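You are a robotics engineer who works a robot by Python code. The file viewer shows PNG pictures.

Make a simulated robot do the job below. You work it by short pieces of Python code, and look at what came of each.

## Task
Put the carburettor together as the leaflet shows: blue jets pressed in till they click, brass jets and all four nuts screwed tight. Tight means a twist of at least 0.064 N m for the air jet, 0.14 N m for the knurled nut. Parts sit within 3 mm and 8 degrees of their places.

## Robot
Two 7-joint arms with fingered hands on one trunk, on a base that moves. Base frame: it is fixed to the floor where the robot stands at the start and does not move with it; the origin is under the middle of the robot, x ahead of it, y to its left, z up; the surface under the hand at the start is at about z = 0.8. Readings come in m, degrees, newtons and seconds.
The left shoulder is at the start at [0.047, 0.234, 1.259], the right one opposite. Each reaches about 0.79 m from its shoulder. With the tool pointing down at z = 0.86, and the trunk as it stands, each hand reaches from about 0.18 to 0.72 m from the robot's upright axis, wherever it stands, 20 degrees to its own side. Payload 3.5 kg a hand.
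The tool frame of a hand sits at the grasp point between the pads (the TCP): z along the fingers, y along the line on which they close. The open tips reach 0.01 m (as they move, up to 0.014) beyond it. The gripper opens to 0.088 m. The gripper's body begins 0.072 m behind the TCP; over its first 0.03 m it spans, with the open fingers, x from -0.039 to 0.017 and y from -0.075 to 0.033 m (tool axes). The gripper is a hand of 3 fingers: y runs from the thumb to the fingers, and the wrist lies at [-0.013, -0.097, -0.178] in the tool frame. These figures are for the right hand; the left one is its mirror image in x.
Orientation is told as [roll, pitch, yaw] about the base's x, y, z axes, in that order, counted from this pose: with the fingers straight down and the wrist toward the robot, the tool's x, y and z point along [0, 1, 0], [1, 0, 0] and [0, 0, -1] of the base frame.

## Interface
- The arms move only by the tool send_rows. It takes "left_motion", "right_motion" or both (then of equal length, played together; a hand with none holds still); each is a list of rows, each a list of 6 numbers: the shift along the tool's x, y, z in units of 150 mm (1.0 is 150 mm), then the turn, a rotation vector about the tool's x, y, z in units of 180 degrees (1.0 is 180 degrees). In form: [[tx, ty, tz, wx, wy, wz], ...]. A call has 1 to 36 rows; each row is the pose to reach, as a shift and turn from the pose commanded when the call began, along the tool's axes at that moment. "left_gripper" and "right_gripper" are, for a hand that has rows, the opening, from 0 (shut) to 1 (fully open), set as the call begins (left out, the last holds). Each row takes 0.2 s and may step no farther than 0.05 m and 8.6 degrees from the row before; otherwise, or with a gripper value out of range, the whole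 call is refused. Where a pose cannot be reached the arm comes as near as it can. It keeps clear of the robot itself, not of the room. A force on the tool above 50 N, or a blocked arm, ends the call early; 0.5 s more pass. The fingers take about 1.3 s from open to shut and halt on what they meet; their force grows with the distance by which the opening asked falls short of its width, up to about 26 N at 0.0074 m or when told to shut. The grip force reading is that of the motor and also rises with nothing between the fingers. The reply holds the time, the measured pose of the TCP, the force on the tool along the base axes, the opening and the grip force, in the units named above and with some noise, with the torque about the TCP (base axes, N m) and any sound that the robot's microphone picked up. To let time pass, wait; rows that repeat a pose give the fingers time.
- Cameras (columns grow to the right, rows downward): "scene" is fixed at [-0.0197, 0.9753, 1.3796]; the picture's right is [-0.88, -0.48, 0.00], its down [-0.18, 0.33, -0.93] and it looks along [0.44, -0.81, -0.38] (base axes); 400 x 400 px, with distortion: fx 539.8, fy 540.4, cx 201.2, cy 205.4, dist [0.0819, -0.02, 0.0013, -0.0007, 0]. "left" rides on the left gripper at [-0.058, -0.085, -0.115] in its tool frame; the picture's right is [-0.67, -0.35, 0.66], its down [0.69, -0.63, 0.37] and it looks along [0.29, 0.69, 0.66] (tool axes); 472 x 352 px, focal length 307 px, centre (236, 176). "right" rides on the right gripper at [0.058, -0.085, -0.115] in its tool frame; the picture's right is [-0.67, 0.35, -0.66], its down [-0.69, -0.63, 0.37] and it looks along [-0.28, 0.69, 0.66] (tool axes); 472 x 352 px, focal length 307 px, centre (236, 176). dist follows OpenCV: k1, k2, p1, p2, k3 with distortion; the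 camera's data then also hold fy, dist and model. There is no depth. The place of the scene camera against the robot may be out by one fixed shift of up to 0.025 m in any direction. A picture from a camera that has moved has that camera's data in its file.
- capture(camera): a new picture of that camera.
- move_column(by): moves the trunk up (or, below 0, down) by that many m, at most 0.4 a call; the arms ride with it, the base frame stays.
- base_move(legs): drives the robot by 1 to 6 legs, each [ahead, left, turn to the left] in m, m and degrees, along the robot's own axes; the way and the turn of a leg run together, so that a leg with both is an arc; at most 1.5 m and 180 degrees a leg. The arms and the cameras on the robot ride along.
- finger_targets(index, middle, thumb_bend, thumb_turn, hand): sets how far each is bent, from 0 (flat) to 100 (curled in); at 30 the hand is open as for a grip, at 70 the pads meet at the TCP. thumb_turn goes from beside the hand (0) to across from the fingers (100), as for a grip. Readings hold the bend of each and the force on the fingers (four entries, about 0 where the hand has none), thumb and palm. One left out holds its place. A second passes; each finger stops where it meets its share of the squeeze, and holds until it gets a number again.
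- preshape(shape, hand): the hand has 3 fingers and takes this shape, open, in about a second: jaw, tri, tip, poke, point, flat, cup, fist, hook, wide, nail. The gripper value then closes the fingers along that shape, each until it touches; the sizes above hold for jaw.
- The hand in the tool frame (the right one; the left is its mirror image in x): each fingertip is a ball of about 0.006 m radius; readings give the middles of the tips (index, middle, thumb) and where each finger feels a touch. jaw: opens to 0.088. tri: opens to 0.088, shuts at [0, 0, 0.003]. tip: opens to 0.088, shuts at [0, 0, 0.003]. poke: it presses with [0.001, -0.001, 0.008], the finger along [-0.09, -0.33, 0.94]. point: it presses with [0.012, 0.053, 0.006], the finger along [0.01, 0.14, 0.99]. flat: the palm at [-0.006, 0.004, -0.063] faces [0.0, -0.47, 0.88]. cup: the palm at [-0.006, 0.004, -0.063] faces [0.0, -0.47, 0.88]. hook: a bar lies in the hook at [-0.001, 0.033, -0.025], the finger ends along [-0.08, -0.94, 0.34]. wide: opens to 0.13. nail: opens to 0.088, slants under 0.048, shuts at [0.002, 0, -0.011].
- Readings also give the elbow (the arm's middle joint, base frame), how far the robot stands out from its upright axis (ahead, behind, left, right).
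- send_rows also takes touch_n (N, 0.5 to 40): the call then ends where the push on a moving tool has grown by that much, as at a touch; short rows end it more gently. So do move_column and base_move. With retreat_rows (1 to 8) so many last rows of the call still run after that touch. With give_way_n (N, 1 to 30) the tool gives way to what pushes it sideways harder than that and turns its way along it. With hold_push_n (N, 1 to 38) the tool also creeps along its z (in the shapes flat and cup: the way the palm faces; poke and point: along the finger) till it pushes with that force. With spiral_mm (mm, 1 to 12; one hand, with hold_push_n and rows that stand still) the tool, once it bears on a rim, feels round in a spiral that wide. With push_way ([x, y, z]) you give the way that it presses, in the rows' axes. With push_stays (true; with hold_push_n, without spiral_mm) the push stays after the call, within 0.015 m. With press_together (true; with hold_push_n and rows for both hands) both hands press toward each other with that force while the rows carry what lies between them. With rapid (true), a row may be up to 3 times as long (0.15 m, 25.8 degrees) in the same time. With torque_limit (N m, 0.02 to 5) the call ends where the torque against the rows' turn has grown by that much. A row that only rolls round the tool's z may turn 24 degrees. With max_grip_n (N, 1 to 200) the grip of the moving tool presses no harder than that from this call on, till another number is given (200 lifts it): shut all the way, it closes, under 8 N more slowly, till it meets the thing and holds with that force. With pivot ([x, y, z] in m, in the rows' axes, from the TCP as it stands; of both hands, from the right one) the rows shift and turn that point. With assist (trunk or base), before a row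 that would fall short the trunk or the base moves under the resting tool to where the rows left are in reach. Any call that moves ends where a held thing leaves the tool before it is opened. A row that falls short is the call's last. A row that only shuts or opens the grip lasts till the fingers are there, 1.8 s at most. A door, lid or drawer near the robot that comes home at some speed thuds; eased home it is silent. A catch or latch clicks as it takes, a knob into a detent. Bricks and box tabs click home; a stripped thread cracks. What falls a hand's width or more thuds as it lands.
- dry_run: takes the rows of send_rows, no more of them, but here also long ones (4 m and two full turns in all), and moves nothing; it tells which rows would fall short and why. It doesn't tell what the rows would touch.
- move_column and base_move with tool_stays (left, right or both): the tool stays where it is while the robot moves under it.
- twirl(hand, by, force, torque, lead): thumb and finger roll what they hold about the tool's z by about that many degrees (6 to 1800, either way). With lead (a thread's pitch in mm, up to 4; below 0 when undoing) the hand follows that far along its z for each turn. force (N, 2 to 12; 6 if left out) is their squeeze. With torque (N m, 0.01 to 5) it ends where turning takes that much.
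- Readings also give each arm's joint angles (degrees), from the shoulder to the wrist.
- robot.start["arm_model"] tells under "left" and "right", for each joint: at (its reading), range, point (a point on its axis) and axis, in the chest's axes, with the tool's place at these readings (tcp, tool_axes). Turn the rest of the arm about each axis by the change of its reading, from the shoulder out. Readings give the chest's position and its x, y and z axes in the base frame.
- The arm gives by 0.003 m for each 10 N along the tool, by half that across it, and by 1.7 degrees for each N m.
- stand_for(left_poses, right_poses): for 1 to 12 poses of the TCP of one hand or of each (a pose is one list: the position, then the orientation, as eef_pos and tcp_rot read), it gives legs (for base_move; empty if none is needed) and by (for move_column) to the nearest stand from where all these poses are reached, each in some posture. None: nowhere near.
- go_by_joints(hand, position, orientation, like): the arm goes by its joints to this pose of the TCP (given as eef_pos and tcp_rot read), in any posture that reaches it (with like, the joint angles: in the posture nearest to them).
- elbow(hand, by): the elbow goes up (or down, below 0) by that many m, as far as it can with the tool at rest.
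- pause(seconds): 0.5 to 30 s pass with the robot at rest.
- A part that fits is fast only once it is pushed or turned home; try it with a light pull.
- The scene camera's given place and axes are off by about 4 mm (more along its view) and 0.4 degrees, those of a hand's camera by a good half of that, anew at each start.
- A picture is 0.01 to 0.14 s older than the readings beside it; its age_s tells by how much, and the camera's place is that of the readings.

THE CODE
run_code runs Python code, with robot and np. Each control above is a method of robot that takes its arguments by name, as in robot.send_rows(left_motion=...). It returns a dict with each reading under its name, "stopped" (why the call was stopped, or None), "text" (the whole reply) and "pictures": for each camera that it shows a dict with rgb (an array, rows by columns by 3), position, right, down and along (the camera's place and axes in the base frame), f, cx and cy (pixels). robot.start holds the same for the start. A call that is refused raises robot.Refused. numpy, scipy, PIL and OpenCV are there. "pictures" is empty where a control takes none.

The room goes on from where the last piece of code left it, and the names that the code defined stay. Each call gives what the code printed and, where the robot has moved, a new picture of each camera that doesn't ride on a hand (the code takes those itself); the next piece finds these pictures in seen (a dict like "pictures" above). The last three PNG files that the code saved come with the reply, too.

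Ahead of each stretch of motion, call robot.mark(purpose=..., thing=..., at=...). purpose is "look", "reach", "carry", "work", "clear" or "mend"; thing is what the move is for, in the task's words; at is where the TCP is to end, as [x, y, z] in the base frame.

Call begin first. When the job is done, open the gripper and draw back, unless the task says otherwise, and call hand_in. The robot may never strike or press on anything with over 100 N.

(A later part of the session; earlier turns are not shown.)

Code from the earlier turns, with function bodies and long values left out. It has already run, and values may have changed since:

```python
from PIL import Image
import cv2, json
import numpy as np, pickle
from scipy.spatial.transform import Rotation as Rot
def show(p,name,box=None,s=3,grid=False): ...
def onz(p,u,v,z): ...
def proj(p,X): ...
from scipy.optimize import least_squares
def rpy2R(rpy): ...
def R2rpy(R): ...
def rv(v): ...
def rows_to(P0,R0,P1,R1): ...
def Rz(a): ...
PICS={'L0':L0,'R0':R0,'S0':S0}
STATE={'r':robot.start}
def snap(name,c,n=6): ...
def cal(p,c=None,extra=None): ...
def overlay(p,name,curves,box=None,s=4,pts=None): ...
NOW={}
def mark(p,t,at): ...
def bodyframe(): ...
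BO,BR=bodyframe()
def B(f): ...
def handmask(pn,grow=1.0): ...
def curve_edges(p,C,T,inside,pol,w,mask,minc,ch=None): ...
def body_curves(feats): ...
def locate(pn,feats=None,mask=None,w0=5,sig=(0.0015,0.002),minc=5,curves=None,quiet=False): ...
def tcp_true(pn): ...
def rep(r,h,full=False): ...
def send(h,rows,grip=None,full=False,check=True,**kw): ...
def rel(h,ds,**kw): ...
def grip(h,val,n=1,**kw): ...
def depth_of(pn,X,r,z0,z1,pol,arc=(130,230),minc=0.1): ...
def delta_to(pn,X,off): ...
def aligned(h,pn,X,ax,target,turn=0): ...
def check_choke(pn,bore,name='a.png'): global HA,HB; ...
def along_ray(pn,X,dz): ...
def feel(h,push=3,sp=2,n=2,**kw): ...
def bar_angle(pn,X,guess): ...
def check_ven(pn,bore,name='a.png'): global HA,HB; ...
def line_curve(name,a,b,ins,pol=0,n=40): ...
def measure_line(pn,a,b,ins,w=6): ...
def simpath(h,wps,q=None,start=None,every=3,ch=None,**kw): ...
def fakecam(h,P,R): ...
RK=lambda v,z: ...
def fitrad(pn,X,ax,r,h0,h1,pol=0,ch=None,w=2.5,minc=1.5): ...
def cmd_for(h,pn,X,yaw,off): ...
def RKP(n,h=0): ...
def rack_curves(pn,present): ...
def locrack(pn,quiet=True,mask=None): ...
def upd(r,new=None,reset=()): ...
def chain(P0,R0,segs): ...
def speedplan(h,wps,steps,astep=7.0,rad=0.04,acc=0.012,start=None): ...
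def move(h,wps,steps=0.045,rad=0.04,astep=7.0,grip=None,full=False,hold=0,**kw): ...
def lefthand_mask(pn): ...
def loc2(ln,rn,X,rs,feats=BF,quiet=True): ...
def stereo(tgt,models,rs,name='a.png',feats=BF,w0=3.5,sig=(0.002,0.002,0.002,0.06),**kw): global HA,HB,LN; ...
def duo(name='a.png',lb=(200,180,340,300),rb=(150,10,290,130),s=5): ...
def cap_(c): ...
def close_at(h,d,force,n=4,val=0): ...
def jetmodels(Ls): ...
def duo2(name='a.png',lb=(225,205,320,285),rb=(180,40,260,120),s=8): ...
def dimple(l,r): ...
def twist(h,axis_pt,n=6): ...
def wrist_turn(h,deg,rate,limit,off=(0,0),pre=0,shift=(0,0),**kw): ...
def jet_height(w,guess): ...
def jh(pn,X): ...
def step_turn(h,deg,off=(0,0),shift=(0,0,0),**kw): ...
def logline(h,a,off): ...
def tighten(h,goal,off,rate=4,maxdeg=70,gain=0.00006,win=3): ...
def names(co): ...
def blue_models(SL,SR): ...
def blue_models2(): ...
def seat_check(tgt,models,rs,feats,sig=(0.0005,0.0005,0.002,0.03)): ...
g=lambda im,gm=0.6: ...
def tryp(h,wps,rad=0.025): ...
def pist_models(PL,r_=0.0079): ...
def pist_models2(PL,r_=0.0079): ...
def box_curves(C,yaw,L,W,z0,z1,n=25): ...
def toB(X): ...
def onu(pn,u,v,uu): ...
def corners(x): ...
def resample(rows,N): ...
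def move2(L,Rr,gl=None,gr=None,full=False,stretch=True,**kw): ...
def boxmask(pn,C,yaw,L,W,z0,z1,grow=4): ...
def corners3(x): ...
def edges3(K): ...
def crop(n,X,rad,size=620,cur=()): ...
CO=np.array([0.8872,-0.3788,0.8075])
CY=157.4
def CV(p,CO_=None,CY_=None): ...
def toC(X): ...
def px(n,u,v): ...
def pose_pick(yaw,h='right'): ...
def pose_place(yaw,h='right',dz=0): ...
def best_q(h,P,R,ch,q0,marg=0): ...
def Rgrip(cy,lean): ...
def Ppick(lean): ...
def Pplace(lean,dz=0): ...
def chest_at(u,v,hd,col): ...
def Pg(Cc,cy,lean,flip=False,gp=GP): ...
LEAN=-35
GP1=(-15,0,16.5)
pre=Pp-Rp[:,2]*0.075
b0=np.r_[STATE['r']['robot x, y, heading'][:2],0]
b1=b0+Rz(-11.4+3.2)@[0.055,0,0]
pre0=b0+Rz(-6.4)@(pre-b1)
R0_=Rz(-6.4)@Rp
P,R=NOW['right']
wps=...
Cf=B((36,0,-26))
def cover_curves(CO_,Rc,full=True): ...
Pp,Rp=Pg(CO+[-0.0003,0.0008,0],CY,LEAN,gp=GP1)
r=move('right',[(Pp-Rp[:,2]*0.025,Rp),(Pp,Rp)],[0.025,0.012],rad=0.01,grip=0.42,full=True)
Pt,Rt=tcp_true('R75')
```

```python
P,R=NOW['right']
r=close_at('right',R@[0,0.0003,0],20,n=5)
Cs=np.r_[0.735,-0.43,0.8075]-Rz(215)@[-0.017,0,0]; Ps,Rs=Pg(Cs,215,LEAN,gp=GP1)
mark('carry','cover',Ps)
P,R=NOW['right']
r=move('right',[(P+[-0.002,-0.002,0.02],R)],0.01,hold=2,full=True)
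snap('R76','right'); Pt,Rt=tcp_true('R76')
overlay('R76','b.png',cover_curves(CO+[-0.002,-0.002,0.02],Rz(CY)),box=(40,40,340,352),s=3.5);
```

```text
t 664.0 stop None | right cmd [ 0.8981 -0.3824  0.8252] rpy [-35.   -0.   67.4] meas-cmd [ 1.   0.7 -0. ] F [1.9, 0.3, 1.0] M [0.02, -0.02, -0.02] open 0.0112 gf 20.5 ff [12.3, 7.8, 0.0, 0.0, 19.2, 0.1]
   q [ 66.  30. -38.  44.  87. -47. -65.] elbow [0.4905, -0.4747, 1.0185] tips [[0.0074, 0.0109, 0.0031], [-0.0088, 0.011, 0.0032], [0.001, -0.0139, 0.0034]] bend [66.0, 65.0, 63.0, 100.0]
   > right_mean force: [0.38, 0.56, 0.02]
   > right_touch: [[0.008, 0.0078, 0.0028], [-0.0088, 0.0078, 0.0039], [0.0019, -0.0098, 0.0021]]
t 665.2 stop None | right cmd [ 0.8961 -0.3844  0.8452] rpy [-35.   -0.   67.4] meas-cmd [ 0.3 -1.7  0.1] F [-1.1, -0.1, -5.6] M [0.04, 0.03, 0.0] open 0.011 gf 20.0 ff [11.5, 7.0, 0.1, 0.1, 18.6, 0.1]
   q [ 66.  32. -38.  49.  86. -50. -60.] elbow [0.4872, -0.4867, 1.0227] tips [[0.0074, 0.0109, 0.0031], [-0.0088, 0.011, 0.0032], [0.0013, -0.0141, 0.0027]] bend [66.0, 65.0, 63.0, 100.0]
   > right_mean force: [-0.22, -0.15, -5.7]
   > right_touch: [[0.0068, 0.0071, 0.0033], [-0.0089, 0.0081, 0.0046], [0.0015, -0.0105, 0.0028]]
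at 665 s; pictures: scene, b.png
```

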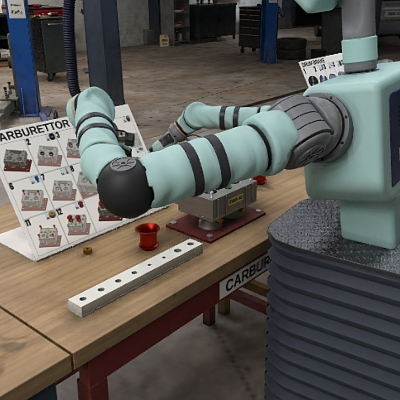

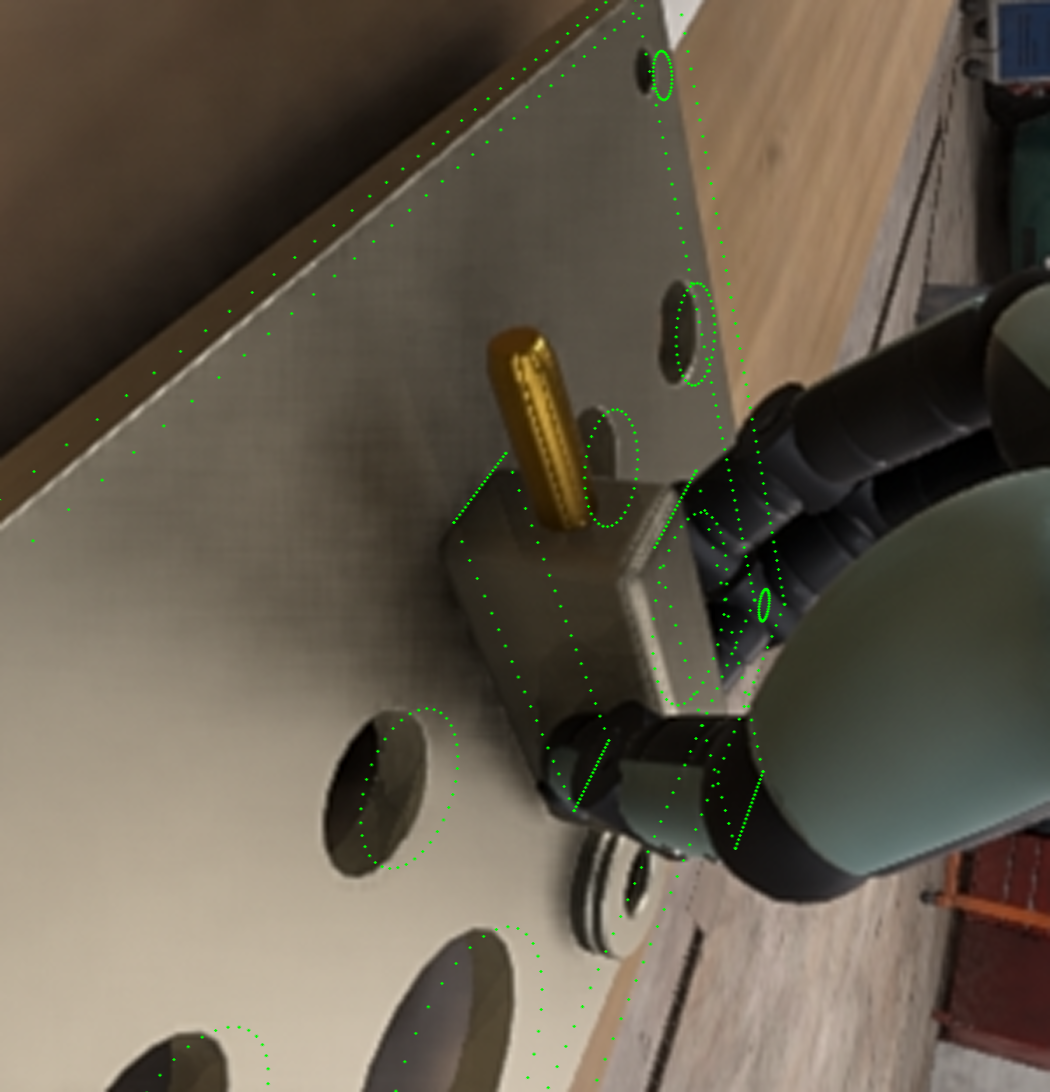

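```python
r=move('right',[(Ps+[0,0,0.022],Rs),(Ps+[0,0,0.007],Rs)],[0.03,0.008],rad=0.012,astep=6,full=True)
P,R=NOW['right']
r=move('right',[(P+[0,0,-0.011],R)],0.003,touch_n=4.5,full=True)
snap('R77','right'); overlay('R77','b.png',cover_curves(Cs,Rz(215)),box=(40,40,340,352),s=3.5);
```

```text
t 669.2 stop None | right cmd [ 0.7306 -0.4331  0.8323] rpy [-35.   0. 125.] meas-cmd [-0.7 -0.8 -0.6] F [-0.2, -1.0, -5.4] M [-0.03, -0.03, -0.04] open 0.0105 gf 20.2 ff [9.8, 8.7, 0.0, 0.1, 18.7, 0.0]
   q [  50.   46.  -27.   62.  136. -103. -102.] elbow [0.4174, -0.5652, 0.9954] tips [[0.0038, 0.0112, 0.0035], [-0.0086, 0.01, 0.0033], [0.0013, -0.0141, 0.0027]] bend [66.0, 66.0, 63.0, 100.0]
   > right_touch: [[0.0046, 0.0074, 0.0028], [-0.0087, 0.0067, 0.0029], [0.001, -0.0096, 0.0028]]
t 670.7 stop stopped in row 4 (right hand): the force on the tool changed by as much as was asked; the commanded pose now lies on the row's line, as far along as the tool got | right cmd [ 0.7292 -0.4345  0.827 ] rpy [-35.2   0.1 125. ] meas-cmd [0. 0. 0.] F [0.7, 0.8, -3.2] M [-0.04, -0.01, -0.05] open 0.0106 gf 20.1 ff [10.2, 9.2, 0.0, 0.1, 19.4, 0.0]
   q [  50.   45.  -26.   61.  135. -103. -102.] elbow [0.4194, -0.5645, 0.997] tips [[0.0038, 0.0112, 0.0035], [-0.0097, 0.0106, 0.0029], [-0.0001, -0.0137, 0.0015]] bend [66.0, 66.0, 63.0, 100.0]
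   > right_touch: [[0.0041, 0.0081, 0.0028], [-0.0096, 0.0067, 0.0022], [-0.0004, -0.0094, 0.003]]
   > stopped in row 4 (right hand): the force on the tool changed by as much as was asked; the commanded pose now lies on the row's line, as far along as the tool got
at 671 s; pictures: scene, b.png
```

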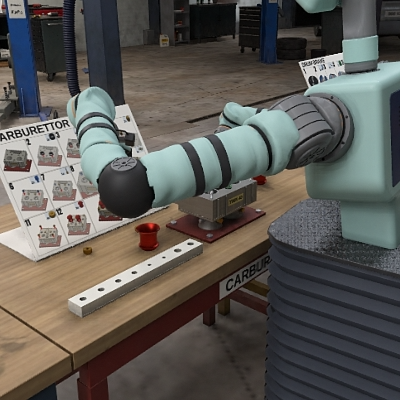

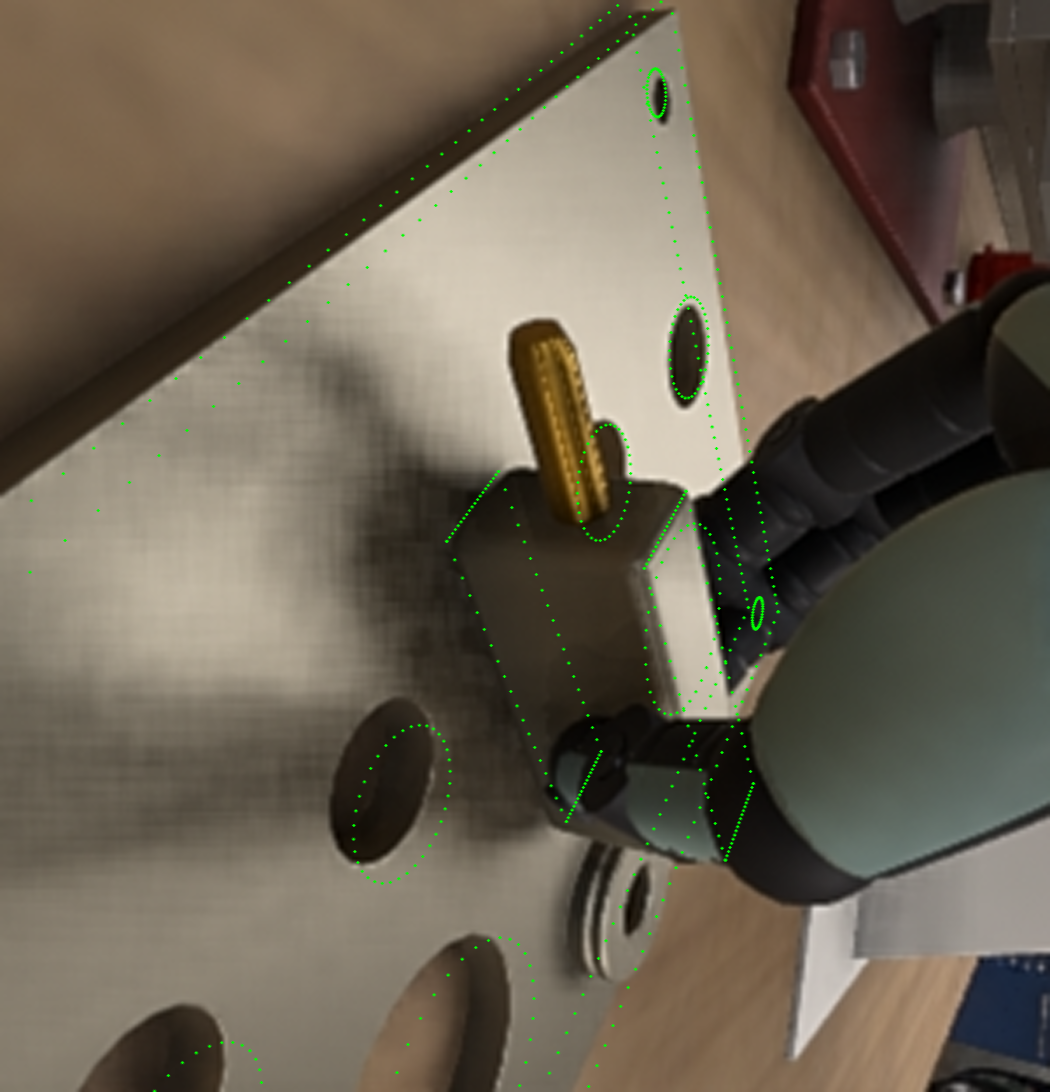

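```python
P,R=NOW['right']
row=[float(x) for x in rows_to(P,R,P+[0,0,-0.0015],R)]
r=send('right',[row]*2,None,False,False)
r=grip('right',0.45,2)
snap('R78','right')
overlay('R78','b.png',cover_curves(Cs,Rz(215)),box=(0,0,340,352),s=3);
```

```text
t 671.1 stop None | right cmd [ 0.7292 -0.4345  0.8258] rpy [-35.2   0.1 125. ] meas-cmd [0.  0.  1.1] F [0.3, -0.2, -2.3] M [-0.04, 0.03, 0.0] open 0.0106 gf 20.5 ff [10.2, 9.1, 0.0, 0.0, 19.5, 0.0]
   > right_touch: [[0.004, 0.0078, 0.0027], [-0.0087, 0.0073, 0.0034], [-0.0003, -0.01, 0.003]]
t 672.9 stop None | right cmd [ 0.7292 -0.4345  0.8258] rpy [-35.2   0.1 125. ] meas-cmd [ 0.4  1.1 -0.1] F [-0.2, -0.2, 0.3] M [0.04, -0.02, 0.0] open 0.0381 gf 0.0 ff [0.1, 0.1, 0.0, 0.0, 0.1, 0.0]
   q [  50.   45.  -26.   60.  135. -103. -103.] elbow [0.4226, -0.564, 0.9939] tips [[0.0054, 0.0252, 0.0033], [-0.0092, 0.0255, 0.004], [0.0005, -0.0263, 0.0023]] bend [52.0, 52.0, 54.0, 100.0]
   > right_mean force: [-0.34, -0.25, -0.03]
at 673 s; pictures: scene, b.png
```

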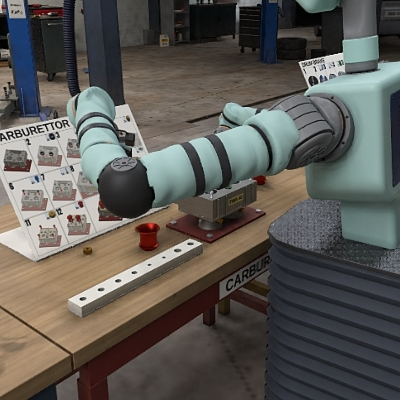

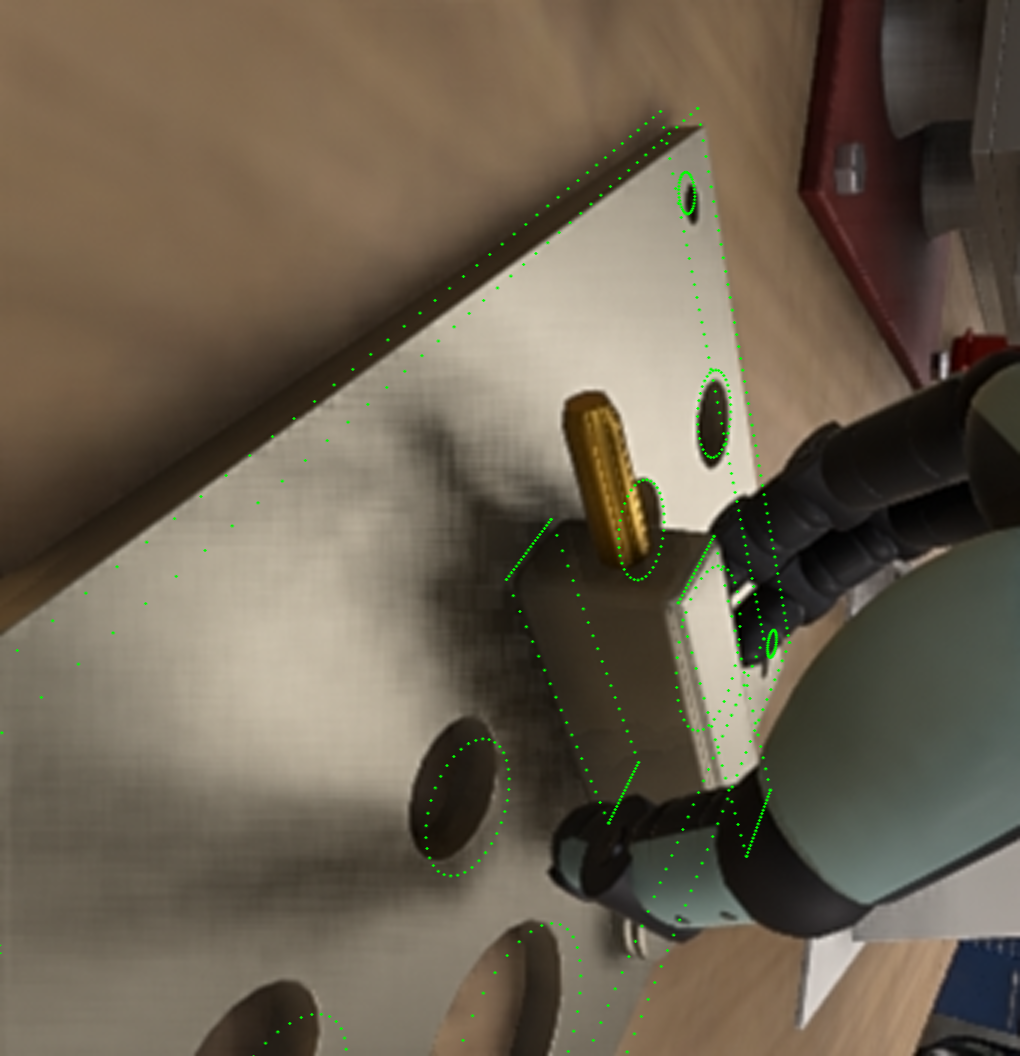

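```python
CH={'bL':(-47,45,19),'bR':(-47,-45,19),'wL':(0,31,9.5),'wR':(0,-31,9.5),'iL':(0,71,9.5),'iR':(0,-71,9.5),'sFL':(46,78,3.7),'sFR':(46,-78,3.7),'sNL':(-80,78,3.7),'sNR':(-80,-78,3.7)}
def handlemask(pn,C,Rc):
    p=cal(pn); m=np.zeros(p['rgb'].shape[:2],np.uint8)
    for pts in ([(u,v,z) for u in (22,-40) for v in (8,-8) for z in (0,29)],[(u,v,z) for u in (22,46) for v in (5,-5) for z in (10,21)],[(u,v,z) for u in (-80,-56) for v in (12,-12) for z in (0,9)]):
        cv2.fillConvexPoly(m,cv2.convexHull(np.round(proj(p,C+np.array(pts)*1e-3@Rc.T)).astype(np.int32)),255)
    return cv2.dilate(m,np.ones((5,5)))>0
def fitcover(pns,C0,R0,sig=(0.003,0.003,0.003,0.05,0.05,0.05),ws=(7,4,2.5,1.5),holes=None,masks=None,name=None,box=None,s=3,minc=3):
    sp=np.array(sig); x=np.zeros(6)+1e-6; pose=lambda x:(C0+x[:3]*sp[:3],rv(x[3:]*sp[3:])@R0); cur=[]
    for k in holes or CH:
        u,v,r_=CH[k]; a=np.linspace(0,2*np.pi,48 if r_>5 else 24,endpoint=False); cur.append((k,np.c_[u+r_*np.cos(a),v+r_*np.sin(a),0*a]*1e-3,np.c_[-np.sin(a),np.cos(a),0*a],np.array([u,v,0])*1e-3))
    ps=[cal(n) for n in pns]
    for w in ws:
        C,Rc=pose(x); D=[]
        for j,(n,p) in enumerate(zip(pns,ps)):
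            m=handmask(n)|handlemask(n,C,Rc)
            if masks and masks[j] is not None: m=m|masks[j]
            for k,L,Tn,ins in cur:
                e,ii,nn=curve_edges(p,C+L@Rc.T,Tn@Rc.T,C+Rc@ins,1,w,m,minc)
                if len(ii)>=5: D.append((j,k,L[ii],e,nn))
        s_=0.15*w
        def dd(x): C,Rc=pose(x); return [((proj(ps[j],C+L@Rc.T)-e)*nn).sum(1) for j,k,L,e,nn in D]
        def fn(x): d=np.concatenate(dd(x))/s_; return np.r_[np.sign(d)*np.sqrt(np.log1p(d*d)+1e-12)*s_/0.5,x]
        so=least_squares(fn,x); x=so.x
    C,Rc=pose(x); sd=np.sqrt(np.diag(np.linalg.inv(so.jac.T@so.jac)))*sp
    print('cover',np.round(C,4),'rpy',np.round(Rot.from_matrix(Rc).as_euler('xyz',degrees=True),2),'sd',np.round(sd[:3]*1e3,2),np.round(np.degrees(sd[3:]),2),{f'{pns[d[0]]}.{d[1]}':(len(e),round(float(np.median(e)),2),round(float(np.median(abs(e))),2)) for d,e in zip(D,dd(x))})
    if name:
        ims=[overlay(n,None,cover_curves(C,Rc),box=None if box is None else box[j],s=s,pts=np.vstack([d[3] for d in D if d[0]==j] or [np.zeros((1,2))])) for j,n in enumerate(pns)]
        H=max(i.shape[0] for i in ims); Image.fromarray(np.hstack([np.pad(i,((0,H-i.shape[0]),(0,4),(0,0))) for i in ims])).save(name)
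    return C,Rc
C2,R2c=fitcover(['R78'],Cs,Rz(217.5),sig=(0.003,0.003,0.0007,0.002,0.002,0.05),name='a.png',box=[(0,0,340,352)])
cy2=Rot.from_matrix(R2c).as_euler('xyz',degrees=True)[2]%360
GP2=(-15,0,15); P2,R2g=Pg(np.r_[C2[:2],0.8075],cy2,0,True,gp=GP2); print(P2,R2rpy(R2g))
P,R=NOW['right']
Rm=rpy2R([0,0,40])@rv([0,np.radians(-10),0])
wps=[(P+[0,0,0.04],R),(P2+[0,0,0.06],Rm),(P2+[0,0,0.05],R2g),(P2+[0,0,0.03],R2g)]
rows=speedplan('right',wps,[0.02,0.045,0.045,0.015],7.8,0.02); print(len(rows),robot.dry_run(right_motion=rows[:36])['text'])
```

```text
cover [ 0.7228 -0.442   0.8082] rpy [   0.     -0.01 -145.49] sd [0.2  0.37 0.2 ] [0.1  0.11 0.21] {'R78.bL': (5, 0.33, 0.33), 'R78.wL': (12, -0.07, 0.34), 'R78.iR': (48, -0.12, 0.18), 'R78.sFR': (10, 0.48, 1.2)}
[ 0.7368 -0.4324  0.8255] [  0.       0.     -55.4901]
28 every row is in reach
right fingertips at the last pose, as now bent (base frame): [[0.758, -0.448, 0.851], [0.746, -0.456, 0.85], [0.725, -0.409, 0.851]]
at 673 s; pictures: scene, a.png
```

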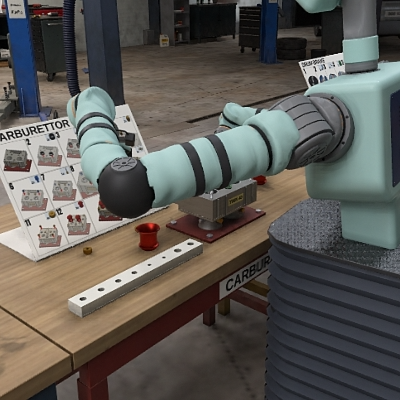

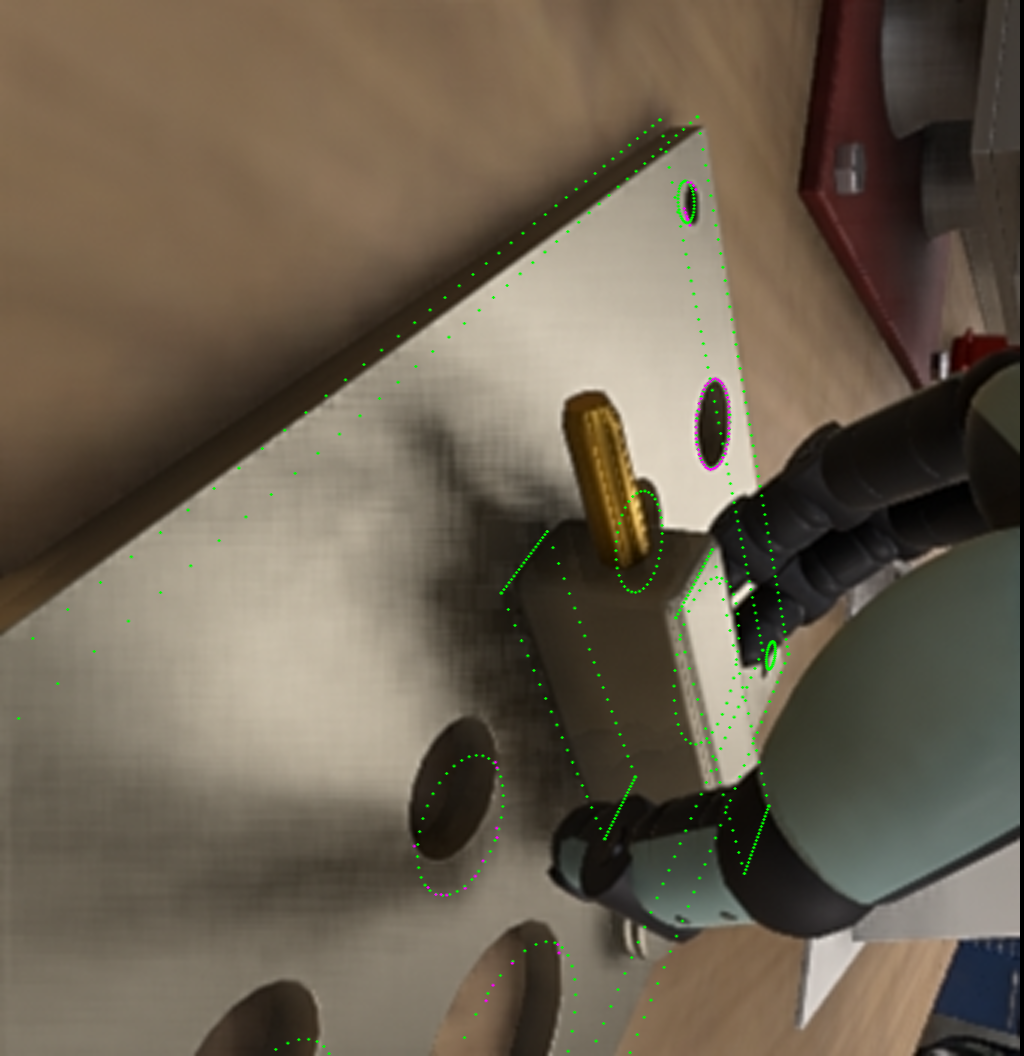

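```python
def seed(pn,pts,z):
    A=np.array([CH[k][:2] for k in pts],float)*1e-3; Bq=np.array([onz(cal(pn),*pts[k],z)[:2] for k in pts]); a,b=A-A.mean(0),Bq-Bq.mean(0)
    th=np.degrees(np.arctan2((a[:,0]*b[:,1]-a[:,1]*b[:,0]).sum(),(a*b).sum())); C=np.r_[Bq.mean(0)-(Rz(th)[:2,:2]@A.mean(0)),z]; print(C,th); return C,Rz(th)
C2,R2c=fitcover(['R78'],*seed('R78',{'wL':(151,262.2),'iR':(237.3,140.2),'sFR':(230.2,67.2)},0.8075),sig=(0.003,0.003,0.0015,0.003,0.003,0.05),ws=(5,3,2,1.5),name='a.png',box=[(0,0,340,352)])
cy2=Rot.from_matrix(R2c).as_euler('xyz',degrees=True)[2]%360; assert 208<cy2<222
P2,R2g=Pg(np.r_[C2[:2],0.8075],cy2,0,True,gp=GP2); print(P2,R2rpy(R2g))
mark('reach','cover',P2)
wps=[(P+[0,0,0.04],R),(P2+[0,0,0.06],Rm),(P2+[0,0,0.05],R2g),(P2+[0,0,0.028],R2g)]
r=move('right',wps,[0.02,0.045,0.045,0.015],rad=0.02,astep=7.8,full=True)
snap('R79','right')
C3,R3c=fitcover(['R79'],C2,R2c,sig=(0.003,0.003,0.0015,0.005,0.005,0.03),name='b.png',s=2.5)
```

```text
[ 0.7191 -0.4426  0.8075] -148.86306858342564
cover [ 0.7192 -0.4406  0.8065] rpy [  -0.05    0.05 -148.88] sd [0.1  0.18 0.13] [0.09 0.07 0.1 ] {'R78.bL': (24, -0.04, 0.26), 'R78.wL': (40, -0.21, 0.27), 'R78.iL': (20, -0.03, 0.11), 'R78.iR': (48, -0.24, 0.24), 'R78.sFR': (24, -0.03, 0.1), 'R78.sNR': (6, -0.22, 0.22)}
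[ 0.7338 -0.4318  0.8255] [  0.       0.     -58.8828]
Traceback (most recent call last):
  File "code164", line 9, in <module>
    r=move('right',wps,[0.02,0.045,0.045,0.015],rad=0.02,astep=7.8,full=True)
  File "code64", line 27, in move
    return send(h,rows,grip,full,**kw)
  File "code30", line 36, in send
    r=robot.send_rows(**a,**kw); P,R=NOW[h]; w=np.array(rows[-1])
Refused: row 6 steps farther than a row can; nothing moved
at 673 s; pictures: scene, a.png
```

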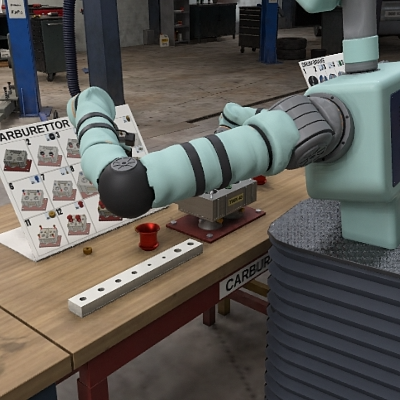

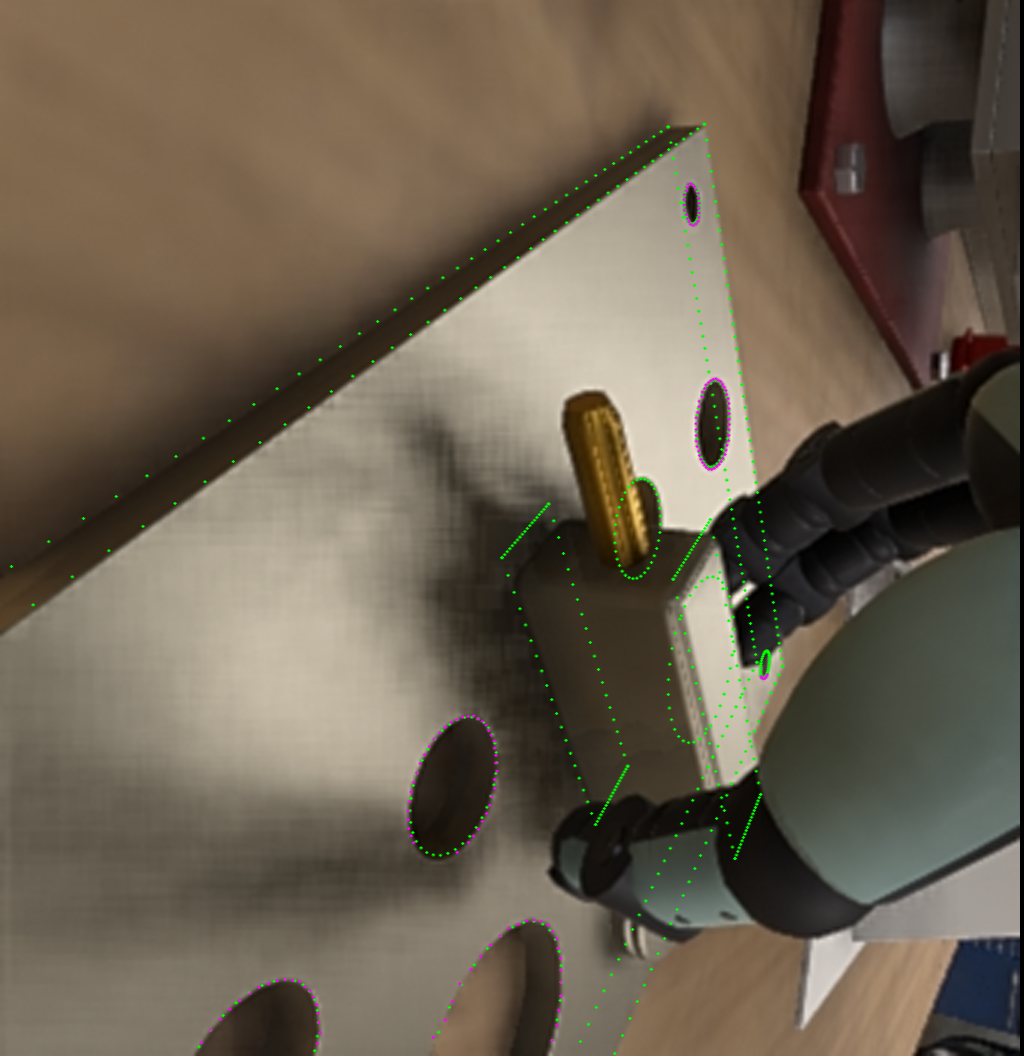

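```python
r=move('right',wps,[0.02,0.045,0.045,0.015],rad=0.02,astep=7.3,full=True)
snap('R79','right')
C3,R3c=fitcover(['R79'],C2,R2c,sig=(0.003,0.003,0.0015,0.005,0.005,0.03),name='b.png',s=2.5)
```

```text
t 679.2 stop None | right cmd [ 0.7343 -0.4317  0.8533] rpy [ -0.    0.  -58.9] meas-cmd [ 2.3  0.8 -0.9] F [-0.2, 0.5, -0.2] M [0.0, 0.03, -0.02] open 0.0382 gf 0.0 ff [0.1, 0.0, 0.0, 0.0, 0.0, 0.1]
   q [  56.   39.  -41.   91.   72. -134.  143.] elbow [0.4489, -0.5282, 0.9928] tips [[0.0054, 0.0252, 0.0033], [-0.0088, 0.0265, 0.0046], [0.0005, -0.0263, 0.0023]] bend [52.0, 52.0, 54.0, 100.0]
cover [ 0.7222 -0.4414  0.8075] rpy [  -0.23   -0.26 -148.83] sd [0.07 0.11 0.19] [0.19 0.13 0.08] {'R79.bL': (45, -0.37, 0.37), 'R79.bR': (44, -0.65, 0.65), 'R79.wL': (23, -0.15, 0.2), 'R79.wR': (44, -0.41, 0.41), 'R79.sNL': (24, -0.01, 0.39)}
at 679 s; pictures: scene, b.png
```

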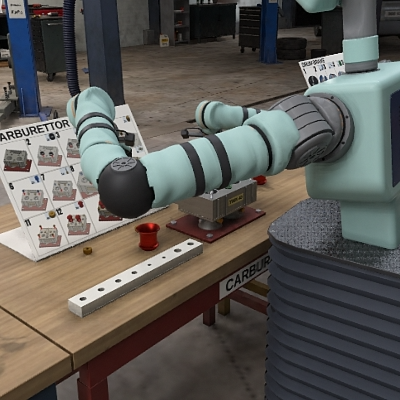

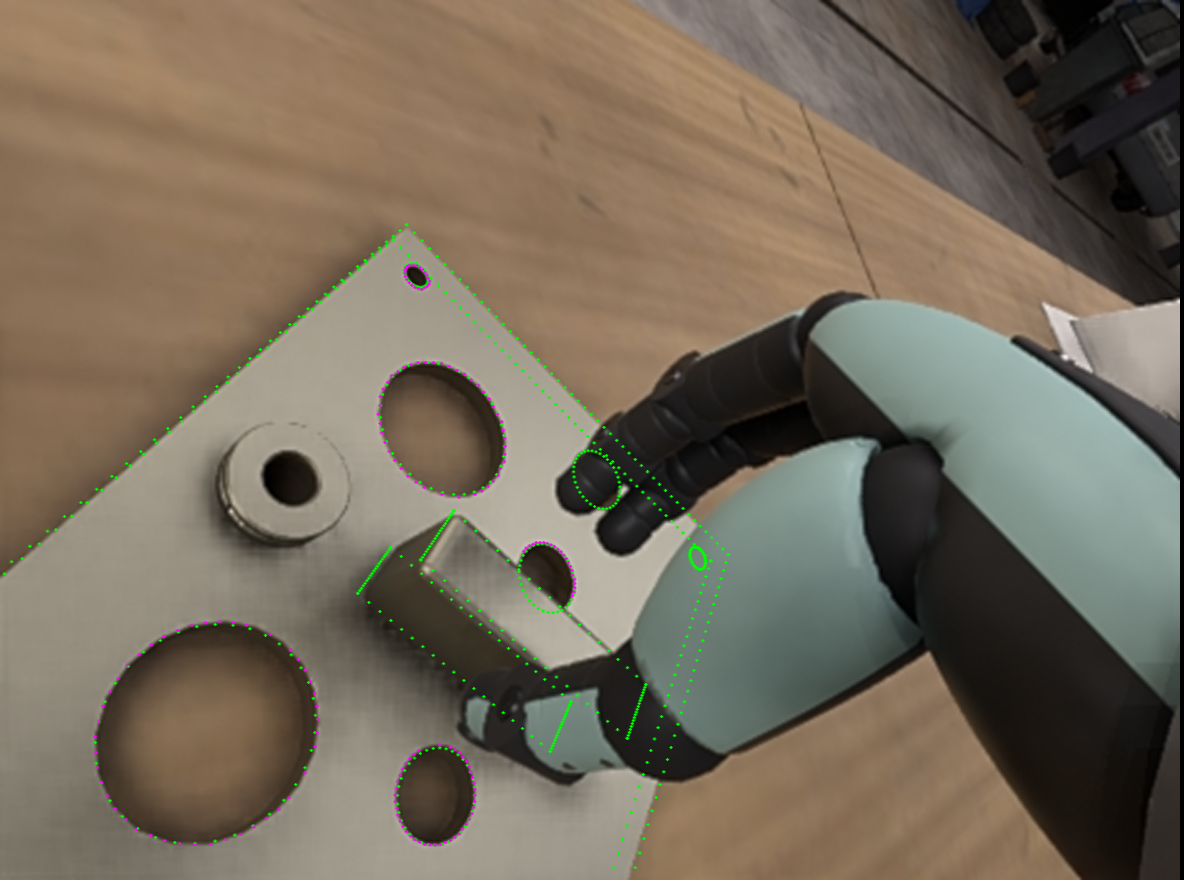

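```python
for k in CH: CH[k]=CH[k][:2]+({19:19.3,9.5:9.7}.get(CH[k][2],CH[k][2]),)
cy3=Rot.from_matrix(R3c).as_euler('xyz',degrees=True)[2]
Pt,Rt=tcp_true('R79'); OFFC2=np.array([-0.0015,-0.001,0.003])
Pc,Rc=cmd_for('right','R79',C3+R3c@(np.array(GP2)*1e-3),cy3+90,OFFC2); Pc=Pc+0.3*(Pt-NOW['right'][0]); print(Pc,R2rpy(Rc))
r=move('right',[(Pc+[0,0,0.012],Rc),(Pc,Rc)],[0.012,0.009],rad=0.005,grip=0.34,full=True)
snap('R80','right'); C4,R4c=fitcover(['R80'],C3,R3c,sig=(0.003,0.003,0.0015,0.005,0.005,0.03),name='b.png',s=2.5)
Pt,Rt=tcp_true('R80'); print('grip point in tool',Rt.T@(C4+R4c@(np.array(GP2)*1e-3)-Pt)*1e3,R2rpy(Rt))
```

```text
[ 0.7352 -0.4338  0.8265] [  0.0933  -0.0195 -58.9192]
t 680.5 stop None | right cmd [ 0.7355 -0.4337  0.8265] rpy [  0.1  -0.  -58.9] meas-cmd [1.6 0.3 0.1] F [0.5, -1.1, 0.2] M [-0.03, 0.0, -0.01] open 0.0296 gf 0.0 ff [0.0, 0.0, 0.0, 0.0, 0.0, 0.0]
   q [  54.   39.  -43.   88.   66. -128.  140.] elbow [0.4436, -0.5285, 0.9856] tips [[0.0055, 0.0212, 0.0028], [-0.009, 0.0205, 0.003], [0.0005, -0.0221, 0.0025]] bend [56.0, 57.0, 57.0, 100.0]
cover [ 0.7218 -0.4407  0.8088] rpy [  -0.22   -0.14 -148.95] sd [0.05 0.1  0.14] [0.18 0.1  0.06] {'R80.bL': (46, -0.19, 0.19), 'R80.bR': (48, -0.18, 0.25), 'R80.wR': (48, -0.26, 0.26), 'R80.sNL': (24, -0.12, 0.12)}
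grip point in tool [-1.6712 -1.8309  3.3664] [ -0.0921   0.0424 -58.8058]
at 680 s; pictures: scene, b.png
```

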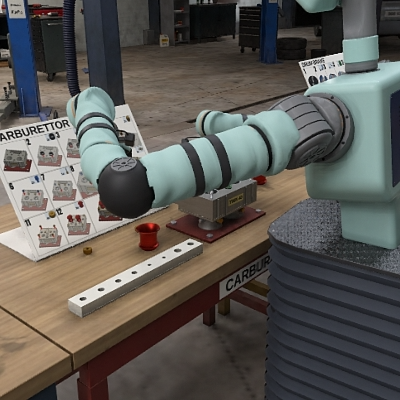

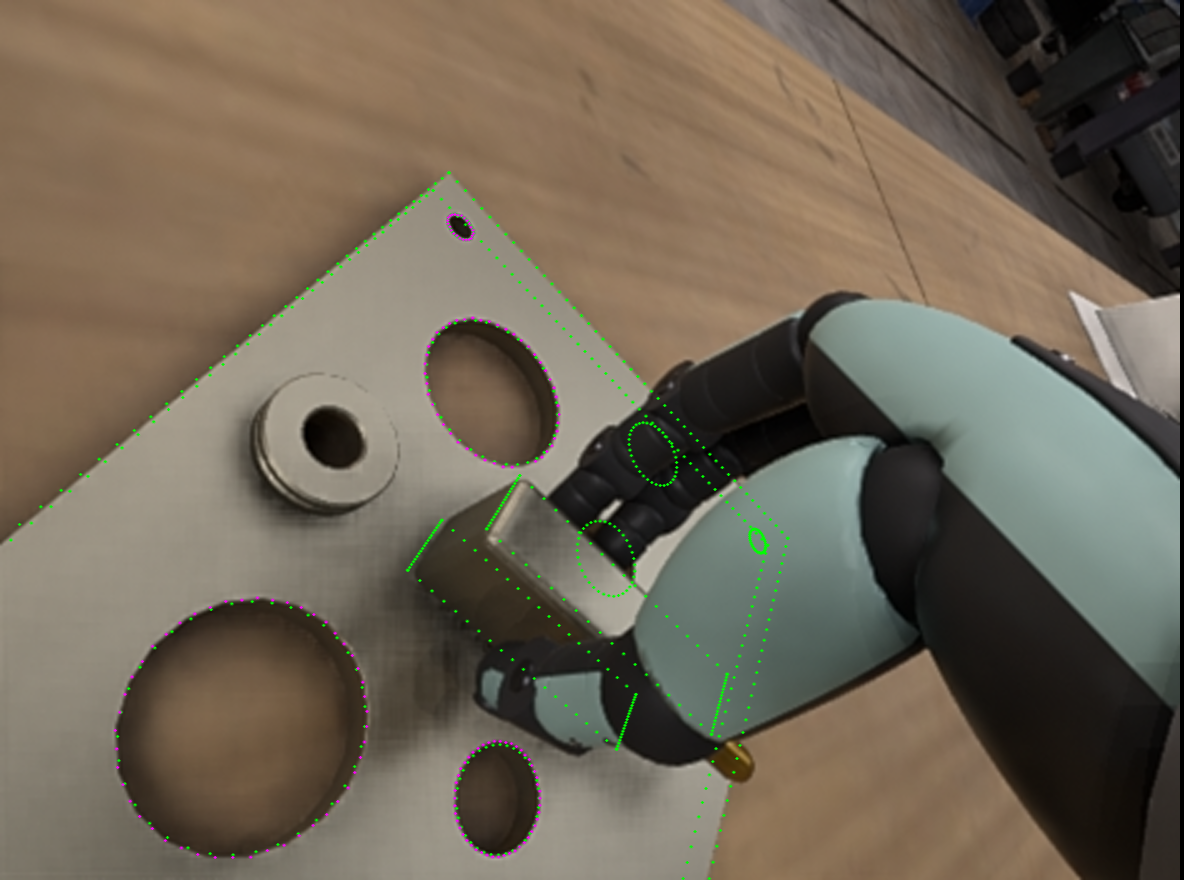

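```python
P,R=NOW['right']
r=close_at('right',R@[0,-0.0004,0],20,n=5)
P,R=NOW['right']; HC=Rt.T@(C4-Pt); HC[1]+=0.0004
Tc=B((0,0,8+32))-rpy2R([0,0,78])@HC; print(Tc)
mark('carry','cover',Tc-[0,0,0.032])
wps=[(P+[0,0,0.03],R),(P+[0,0,0.10],-40),(np.array([0.705,-0.385,0.968]),10),(np.r_[Tc[:2]+[0.012,-0.02],0.968],72),(Tc,78)]
rows=speedplan('right',wps,[0.02,0.035,0.035,0.035,0.015],6.5,0.03); print(len(rows))
r=move('right',wps,[0.02,0.035,0.035,0.035,0.015],rad=0.03,astep=6.5,full=True)
snap('R81','right'); snap('L81','left'); show(PICS['R81'],'a.png',s=2.5); show(PICS['L81'],'b.png',s=2.5)
```

```text
t 682.4 stop None | right cmd [ 0.7353 -0.4334  0.8265] rpy [  0.1  -0.  -58.9] meas-cmd [ 1.7  1.3 -1.4] F [-0.5, 0.4, 0.3] M [-0.05, 0.0, -0.02] open 0.0116 gf 19.9 ff [12.7, 5.2, 0.1, 0.0, 18.7, 0.0]
   q [  54.   38.  -43.   88.   66. -128.  140.] elbow [0.4436, -0.5285, 0.9856] tips [[0.006, 0.0107, 0.0029], [-0.0104, 0.0119, 0.0034], [-0.0003, -0.0143, 0.0022]] bend [66.0, 65.0, 63.0, 100.0]
   > right_mean force: [-1.04, 0.53, -0.08]
   > right_touch: [[0.0066, 0.0074, 0.003], [-0.0098, 0.008, 0.0031], [-0.0006, -0.0097, 0.0026]]
[ 0.5829 -0.1831  0.9577]
30
t 688.9 stop None | right cmd [ 0.5829 -0.1831  0.9577] rpy [ 0.  0. 78.] meas-cmd [-1.5  2.  -0. ] F [0.5, 0.5, -5.0] M [0.01, -0.04, 0.02] open 0.0113 gf 20.6 ff [13.1, 5.6, 0.0, 0.1, 18.5, 0.0]
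   q [  59.   35.  -36.  118.  106. -101.   26.] elbow [0.4644, -0.5088, 0.9994] tips [[0.0039, 0.011, 0.0026], [-0.009, 0.0107, 0.0024], [0.0007, -0.0143, 0.0024]] bend [65.0, 67.0, 63.0, 100.0]
   > right_touch: [[0.0042, 0.0075, 0.0025], [-0.0075, 0.0066, 0.0021], [0.0003, -0.0095, 0.0021]]
at 689 s; pictures: scene, a.png, b.png
```

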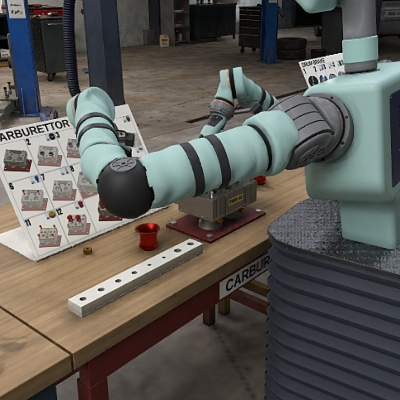

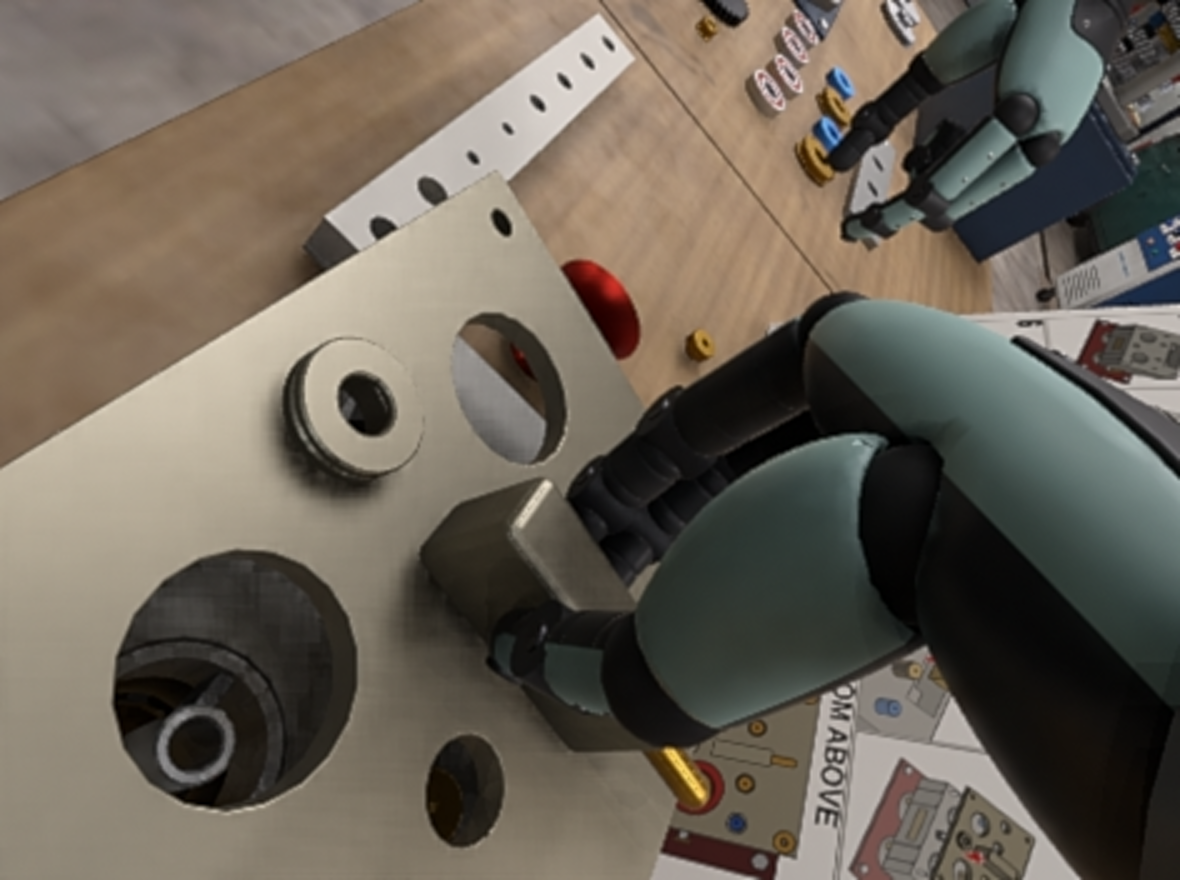

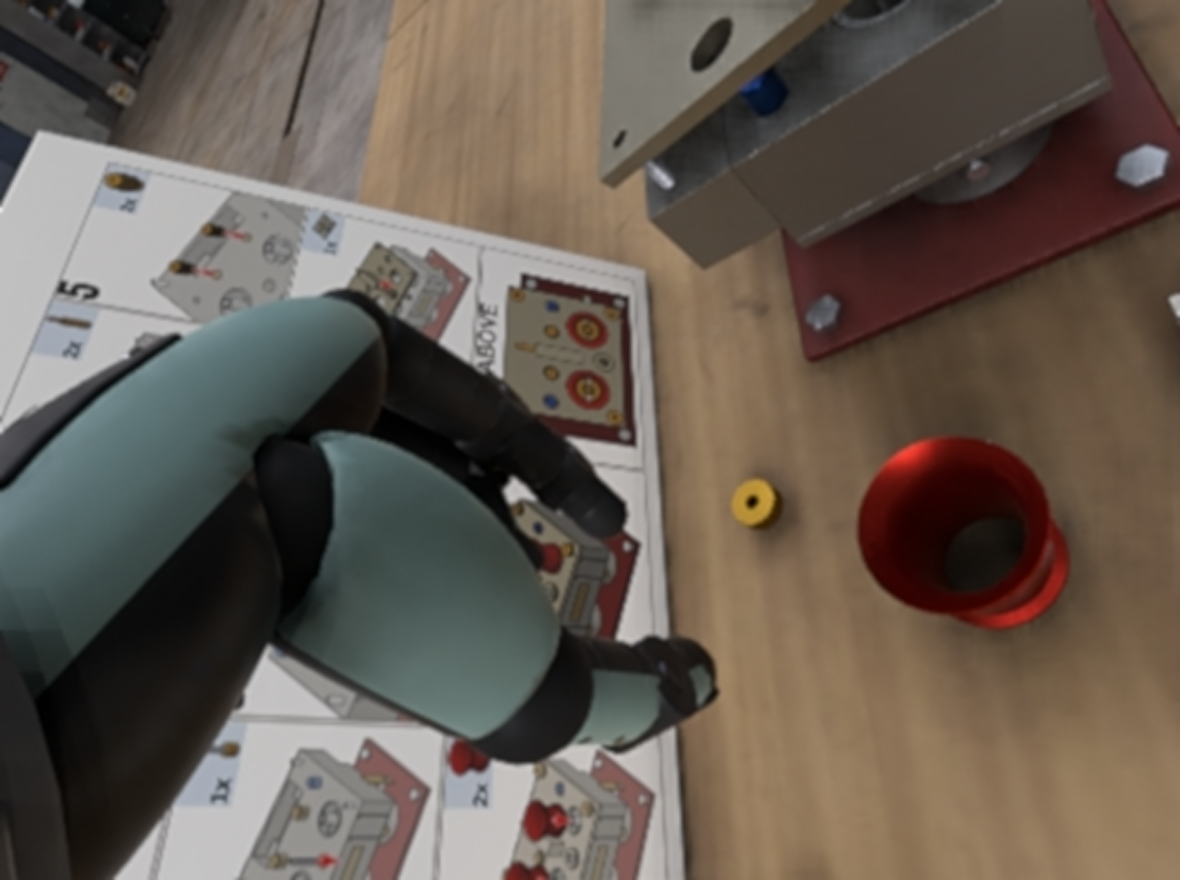

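```python
def pnp_seed(pn,pts,C0,R0):
    p=cal(pn); A=np.array([v[0] for v in pts])*1e-3; uv=np.array([v[1] for v in pts])
    f=lambda x:np.r_[(proj(p,C0+x[:3]+A@(rv(x[3:])@R0).T)-uv).ravel(),x[:3]*100,x[3:]*3]
    so=least_squares(f,np.zeros(6)+1e-6); print(np.round(so.fun[:-6],1)); return C0+so.x[:3],rv(so.x[3:])@R0
pts=[((-80,78,0),(501/2.5,222/2.5)),((-92,90,0),(497/2.5,171/2.5)),((-47,45,0),(509/2.5,387/2.5)),((0,-31,0),(465/2.5,790/2.5)),((-47,-45,0),(238/2.5,678/2.5))]
Ca,Ra=pnp_seed('R81',pts,B((0,0,40)),BR)
Ca,Ra=fitcover(['R81'],Ca,Ra,sig=(0.003,0.003,0.003,0.05,0.05,0.05),name='a.png',s=2.5,ws=(6,4,2.5,1.5))
def inB(C,Rc): print('in body',np.round(toB(C),2),'rpy',np.round(Rot.from_matrix(BR.T@Rc).as_euler('xyz',degrees=True),2))
inB(Ca,Ra)
overlay('L81','b.png',cover_curves(Ca,Ra)+[c[1] for c in body_curves(['edges'])],box=(220,0,472,150),s=4);
```

```text
[-0.5  0.5 -0.6 -0.8  1.5  0.5 -0.4  0.1  0.1 -0.3]
cover [ 0.5945 -0.1885  0.9361] rpy [ -2.39   9.34 -18.39] sd [0.08 0.08 0.14] [0.1  0.18 0.05] {'R81.bL': (48, -0.23, 0.25), 'R81.bR': (48, -0.17, 0.21), 'R81.wR': (48, -0.19, 0.21), 'R81.sNL': (24, -0.23, 0.23)}
in body [-4.24 -1.39 36.71] rpy [-2.39  9.34 -6.4 ]
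at 689 s; pictures: a.png, b.png
```

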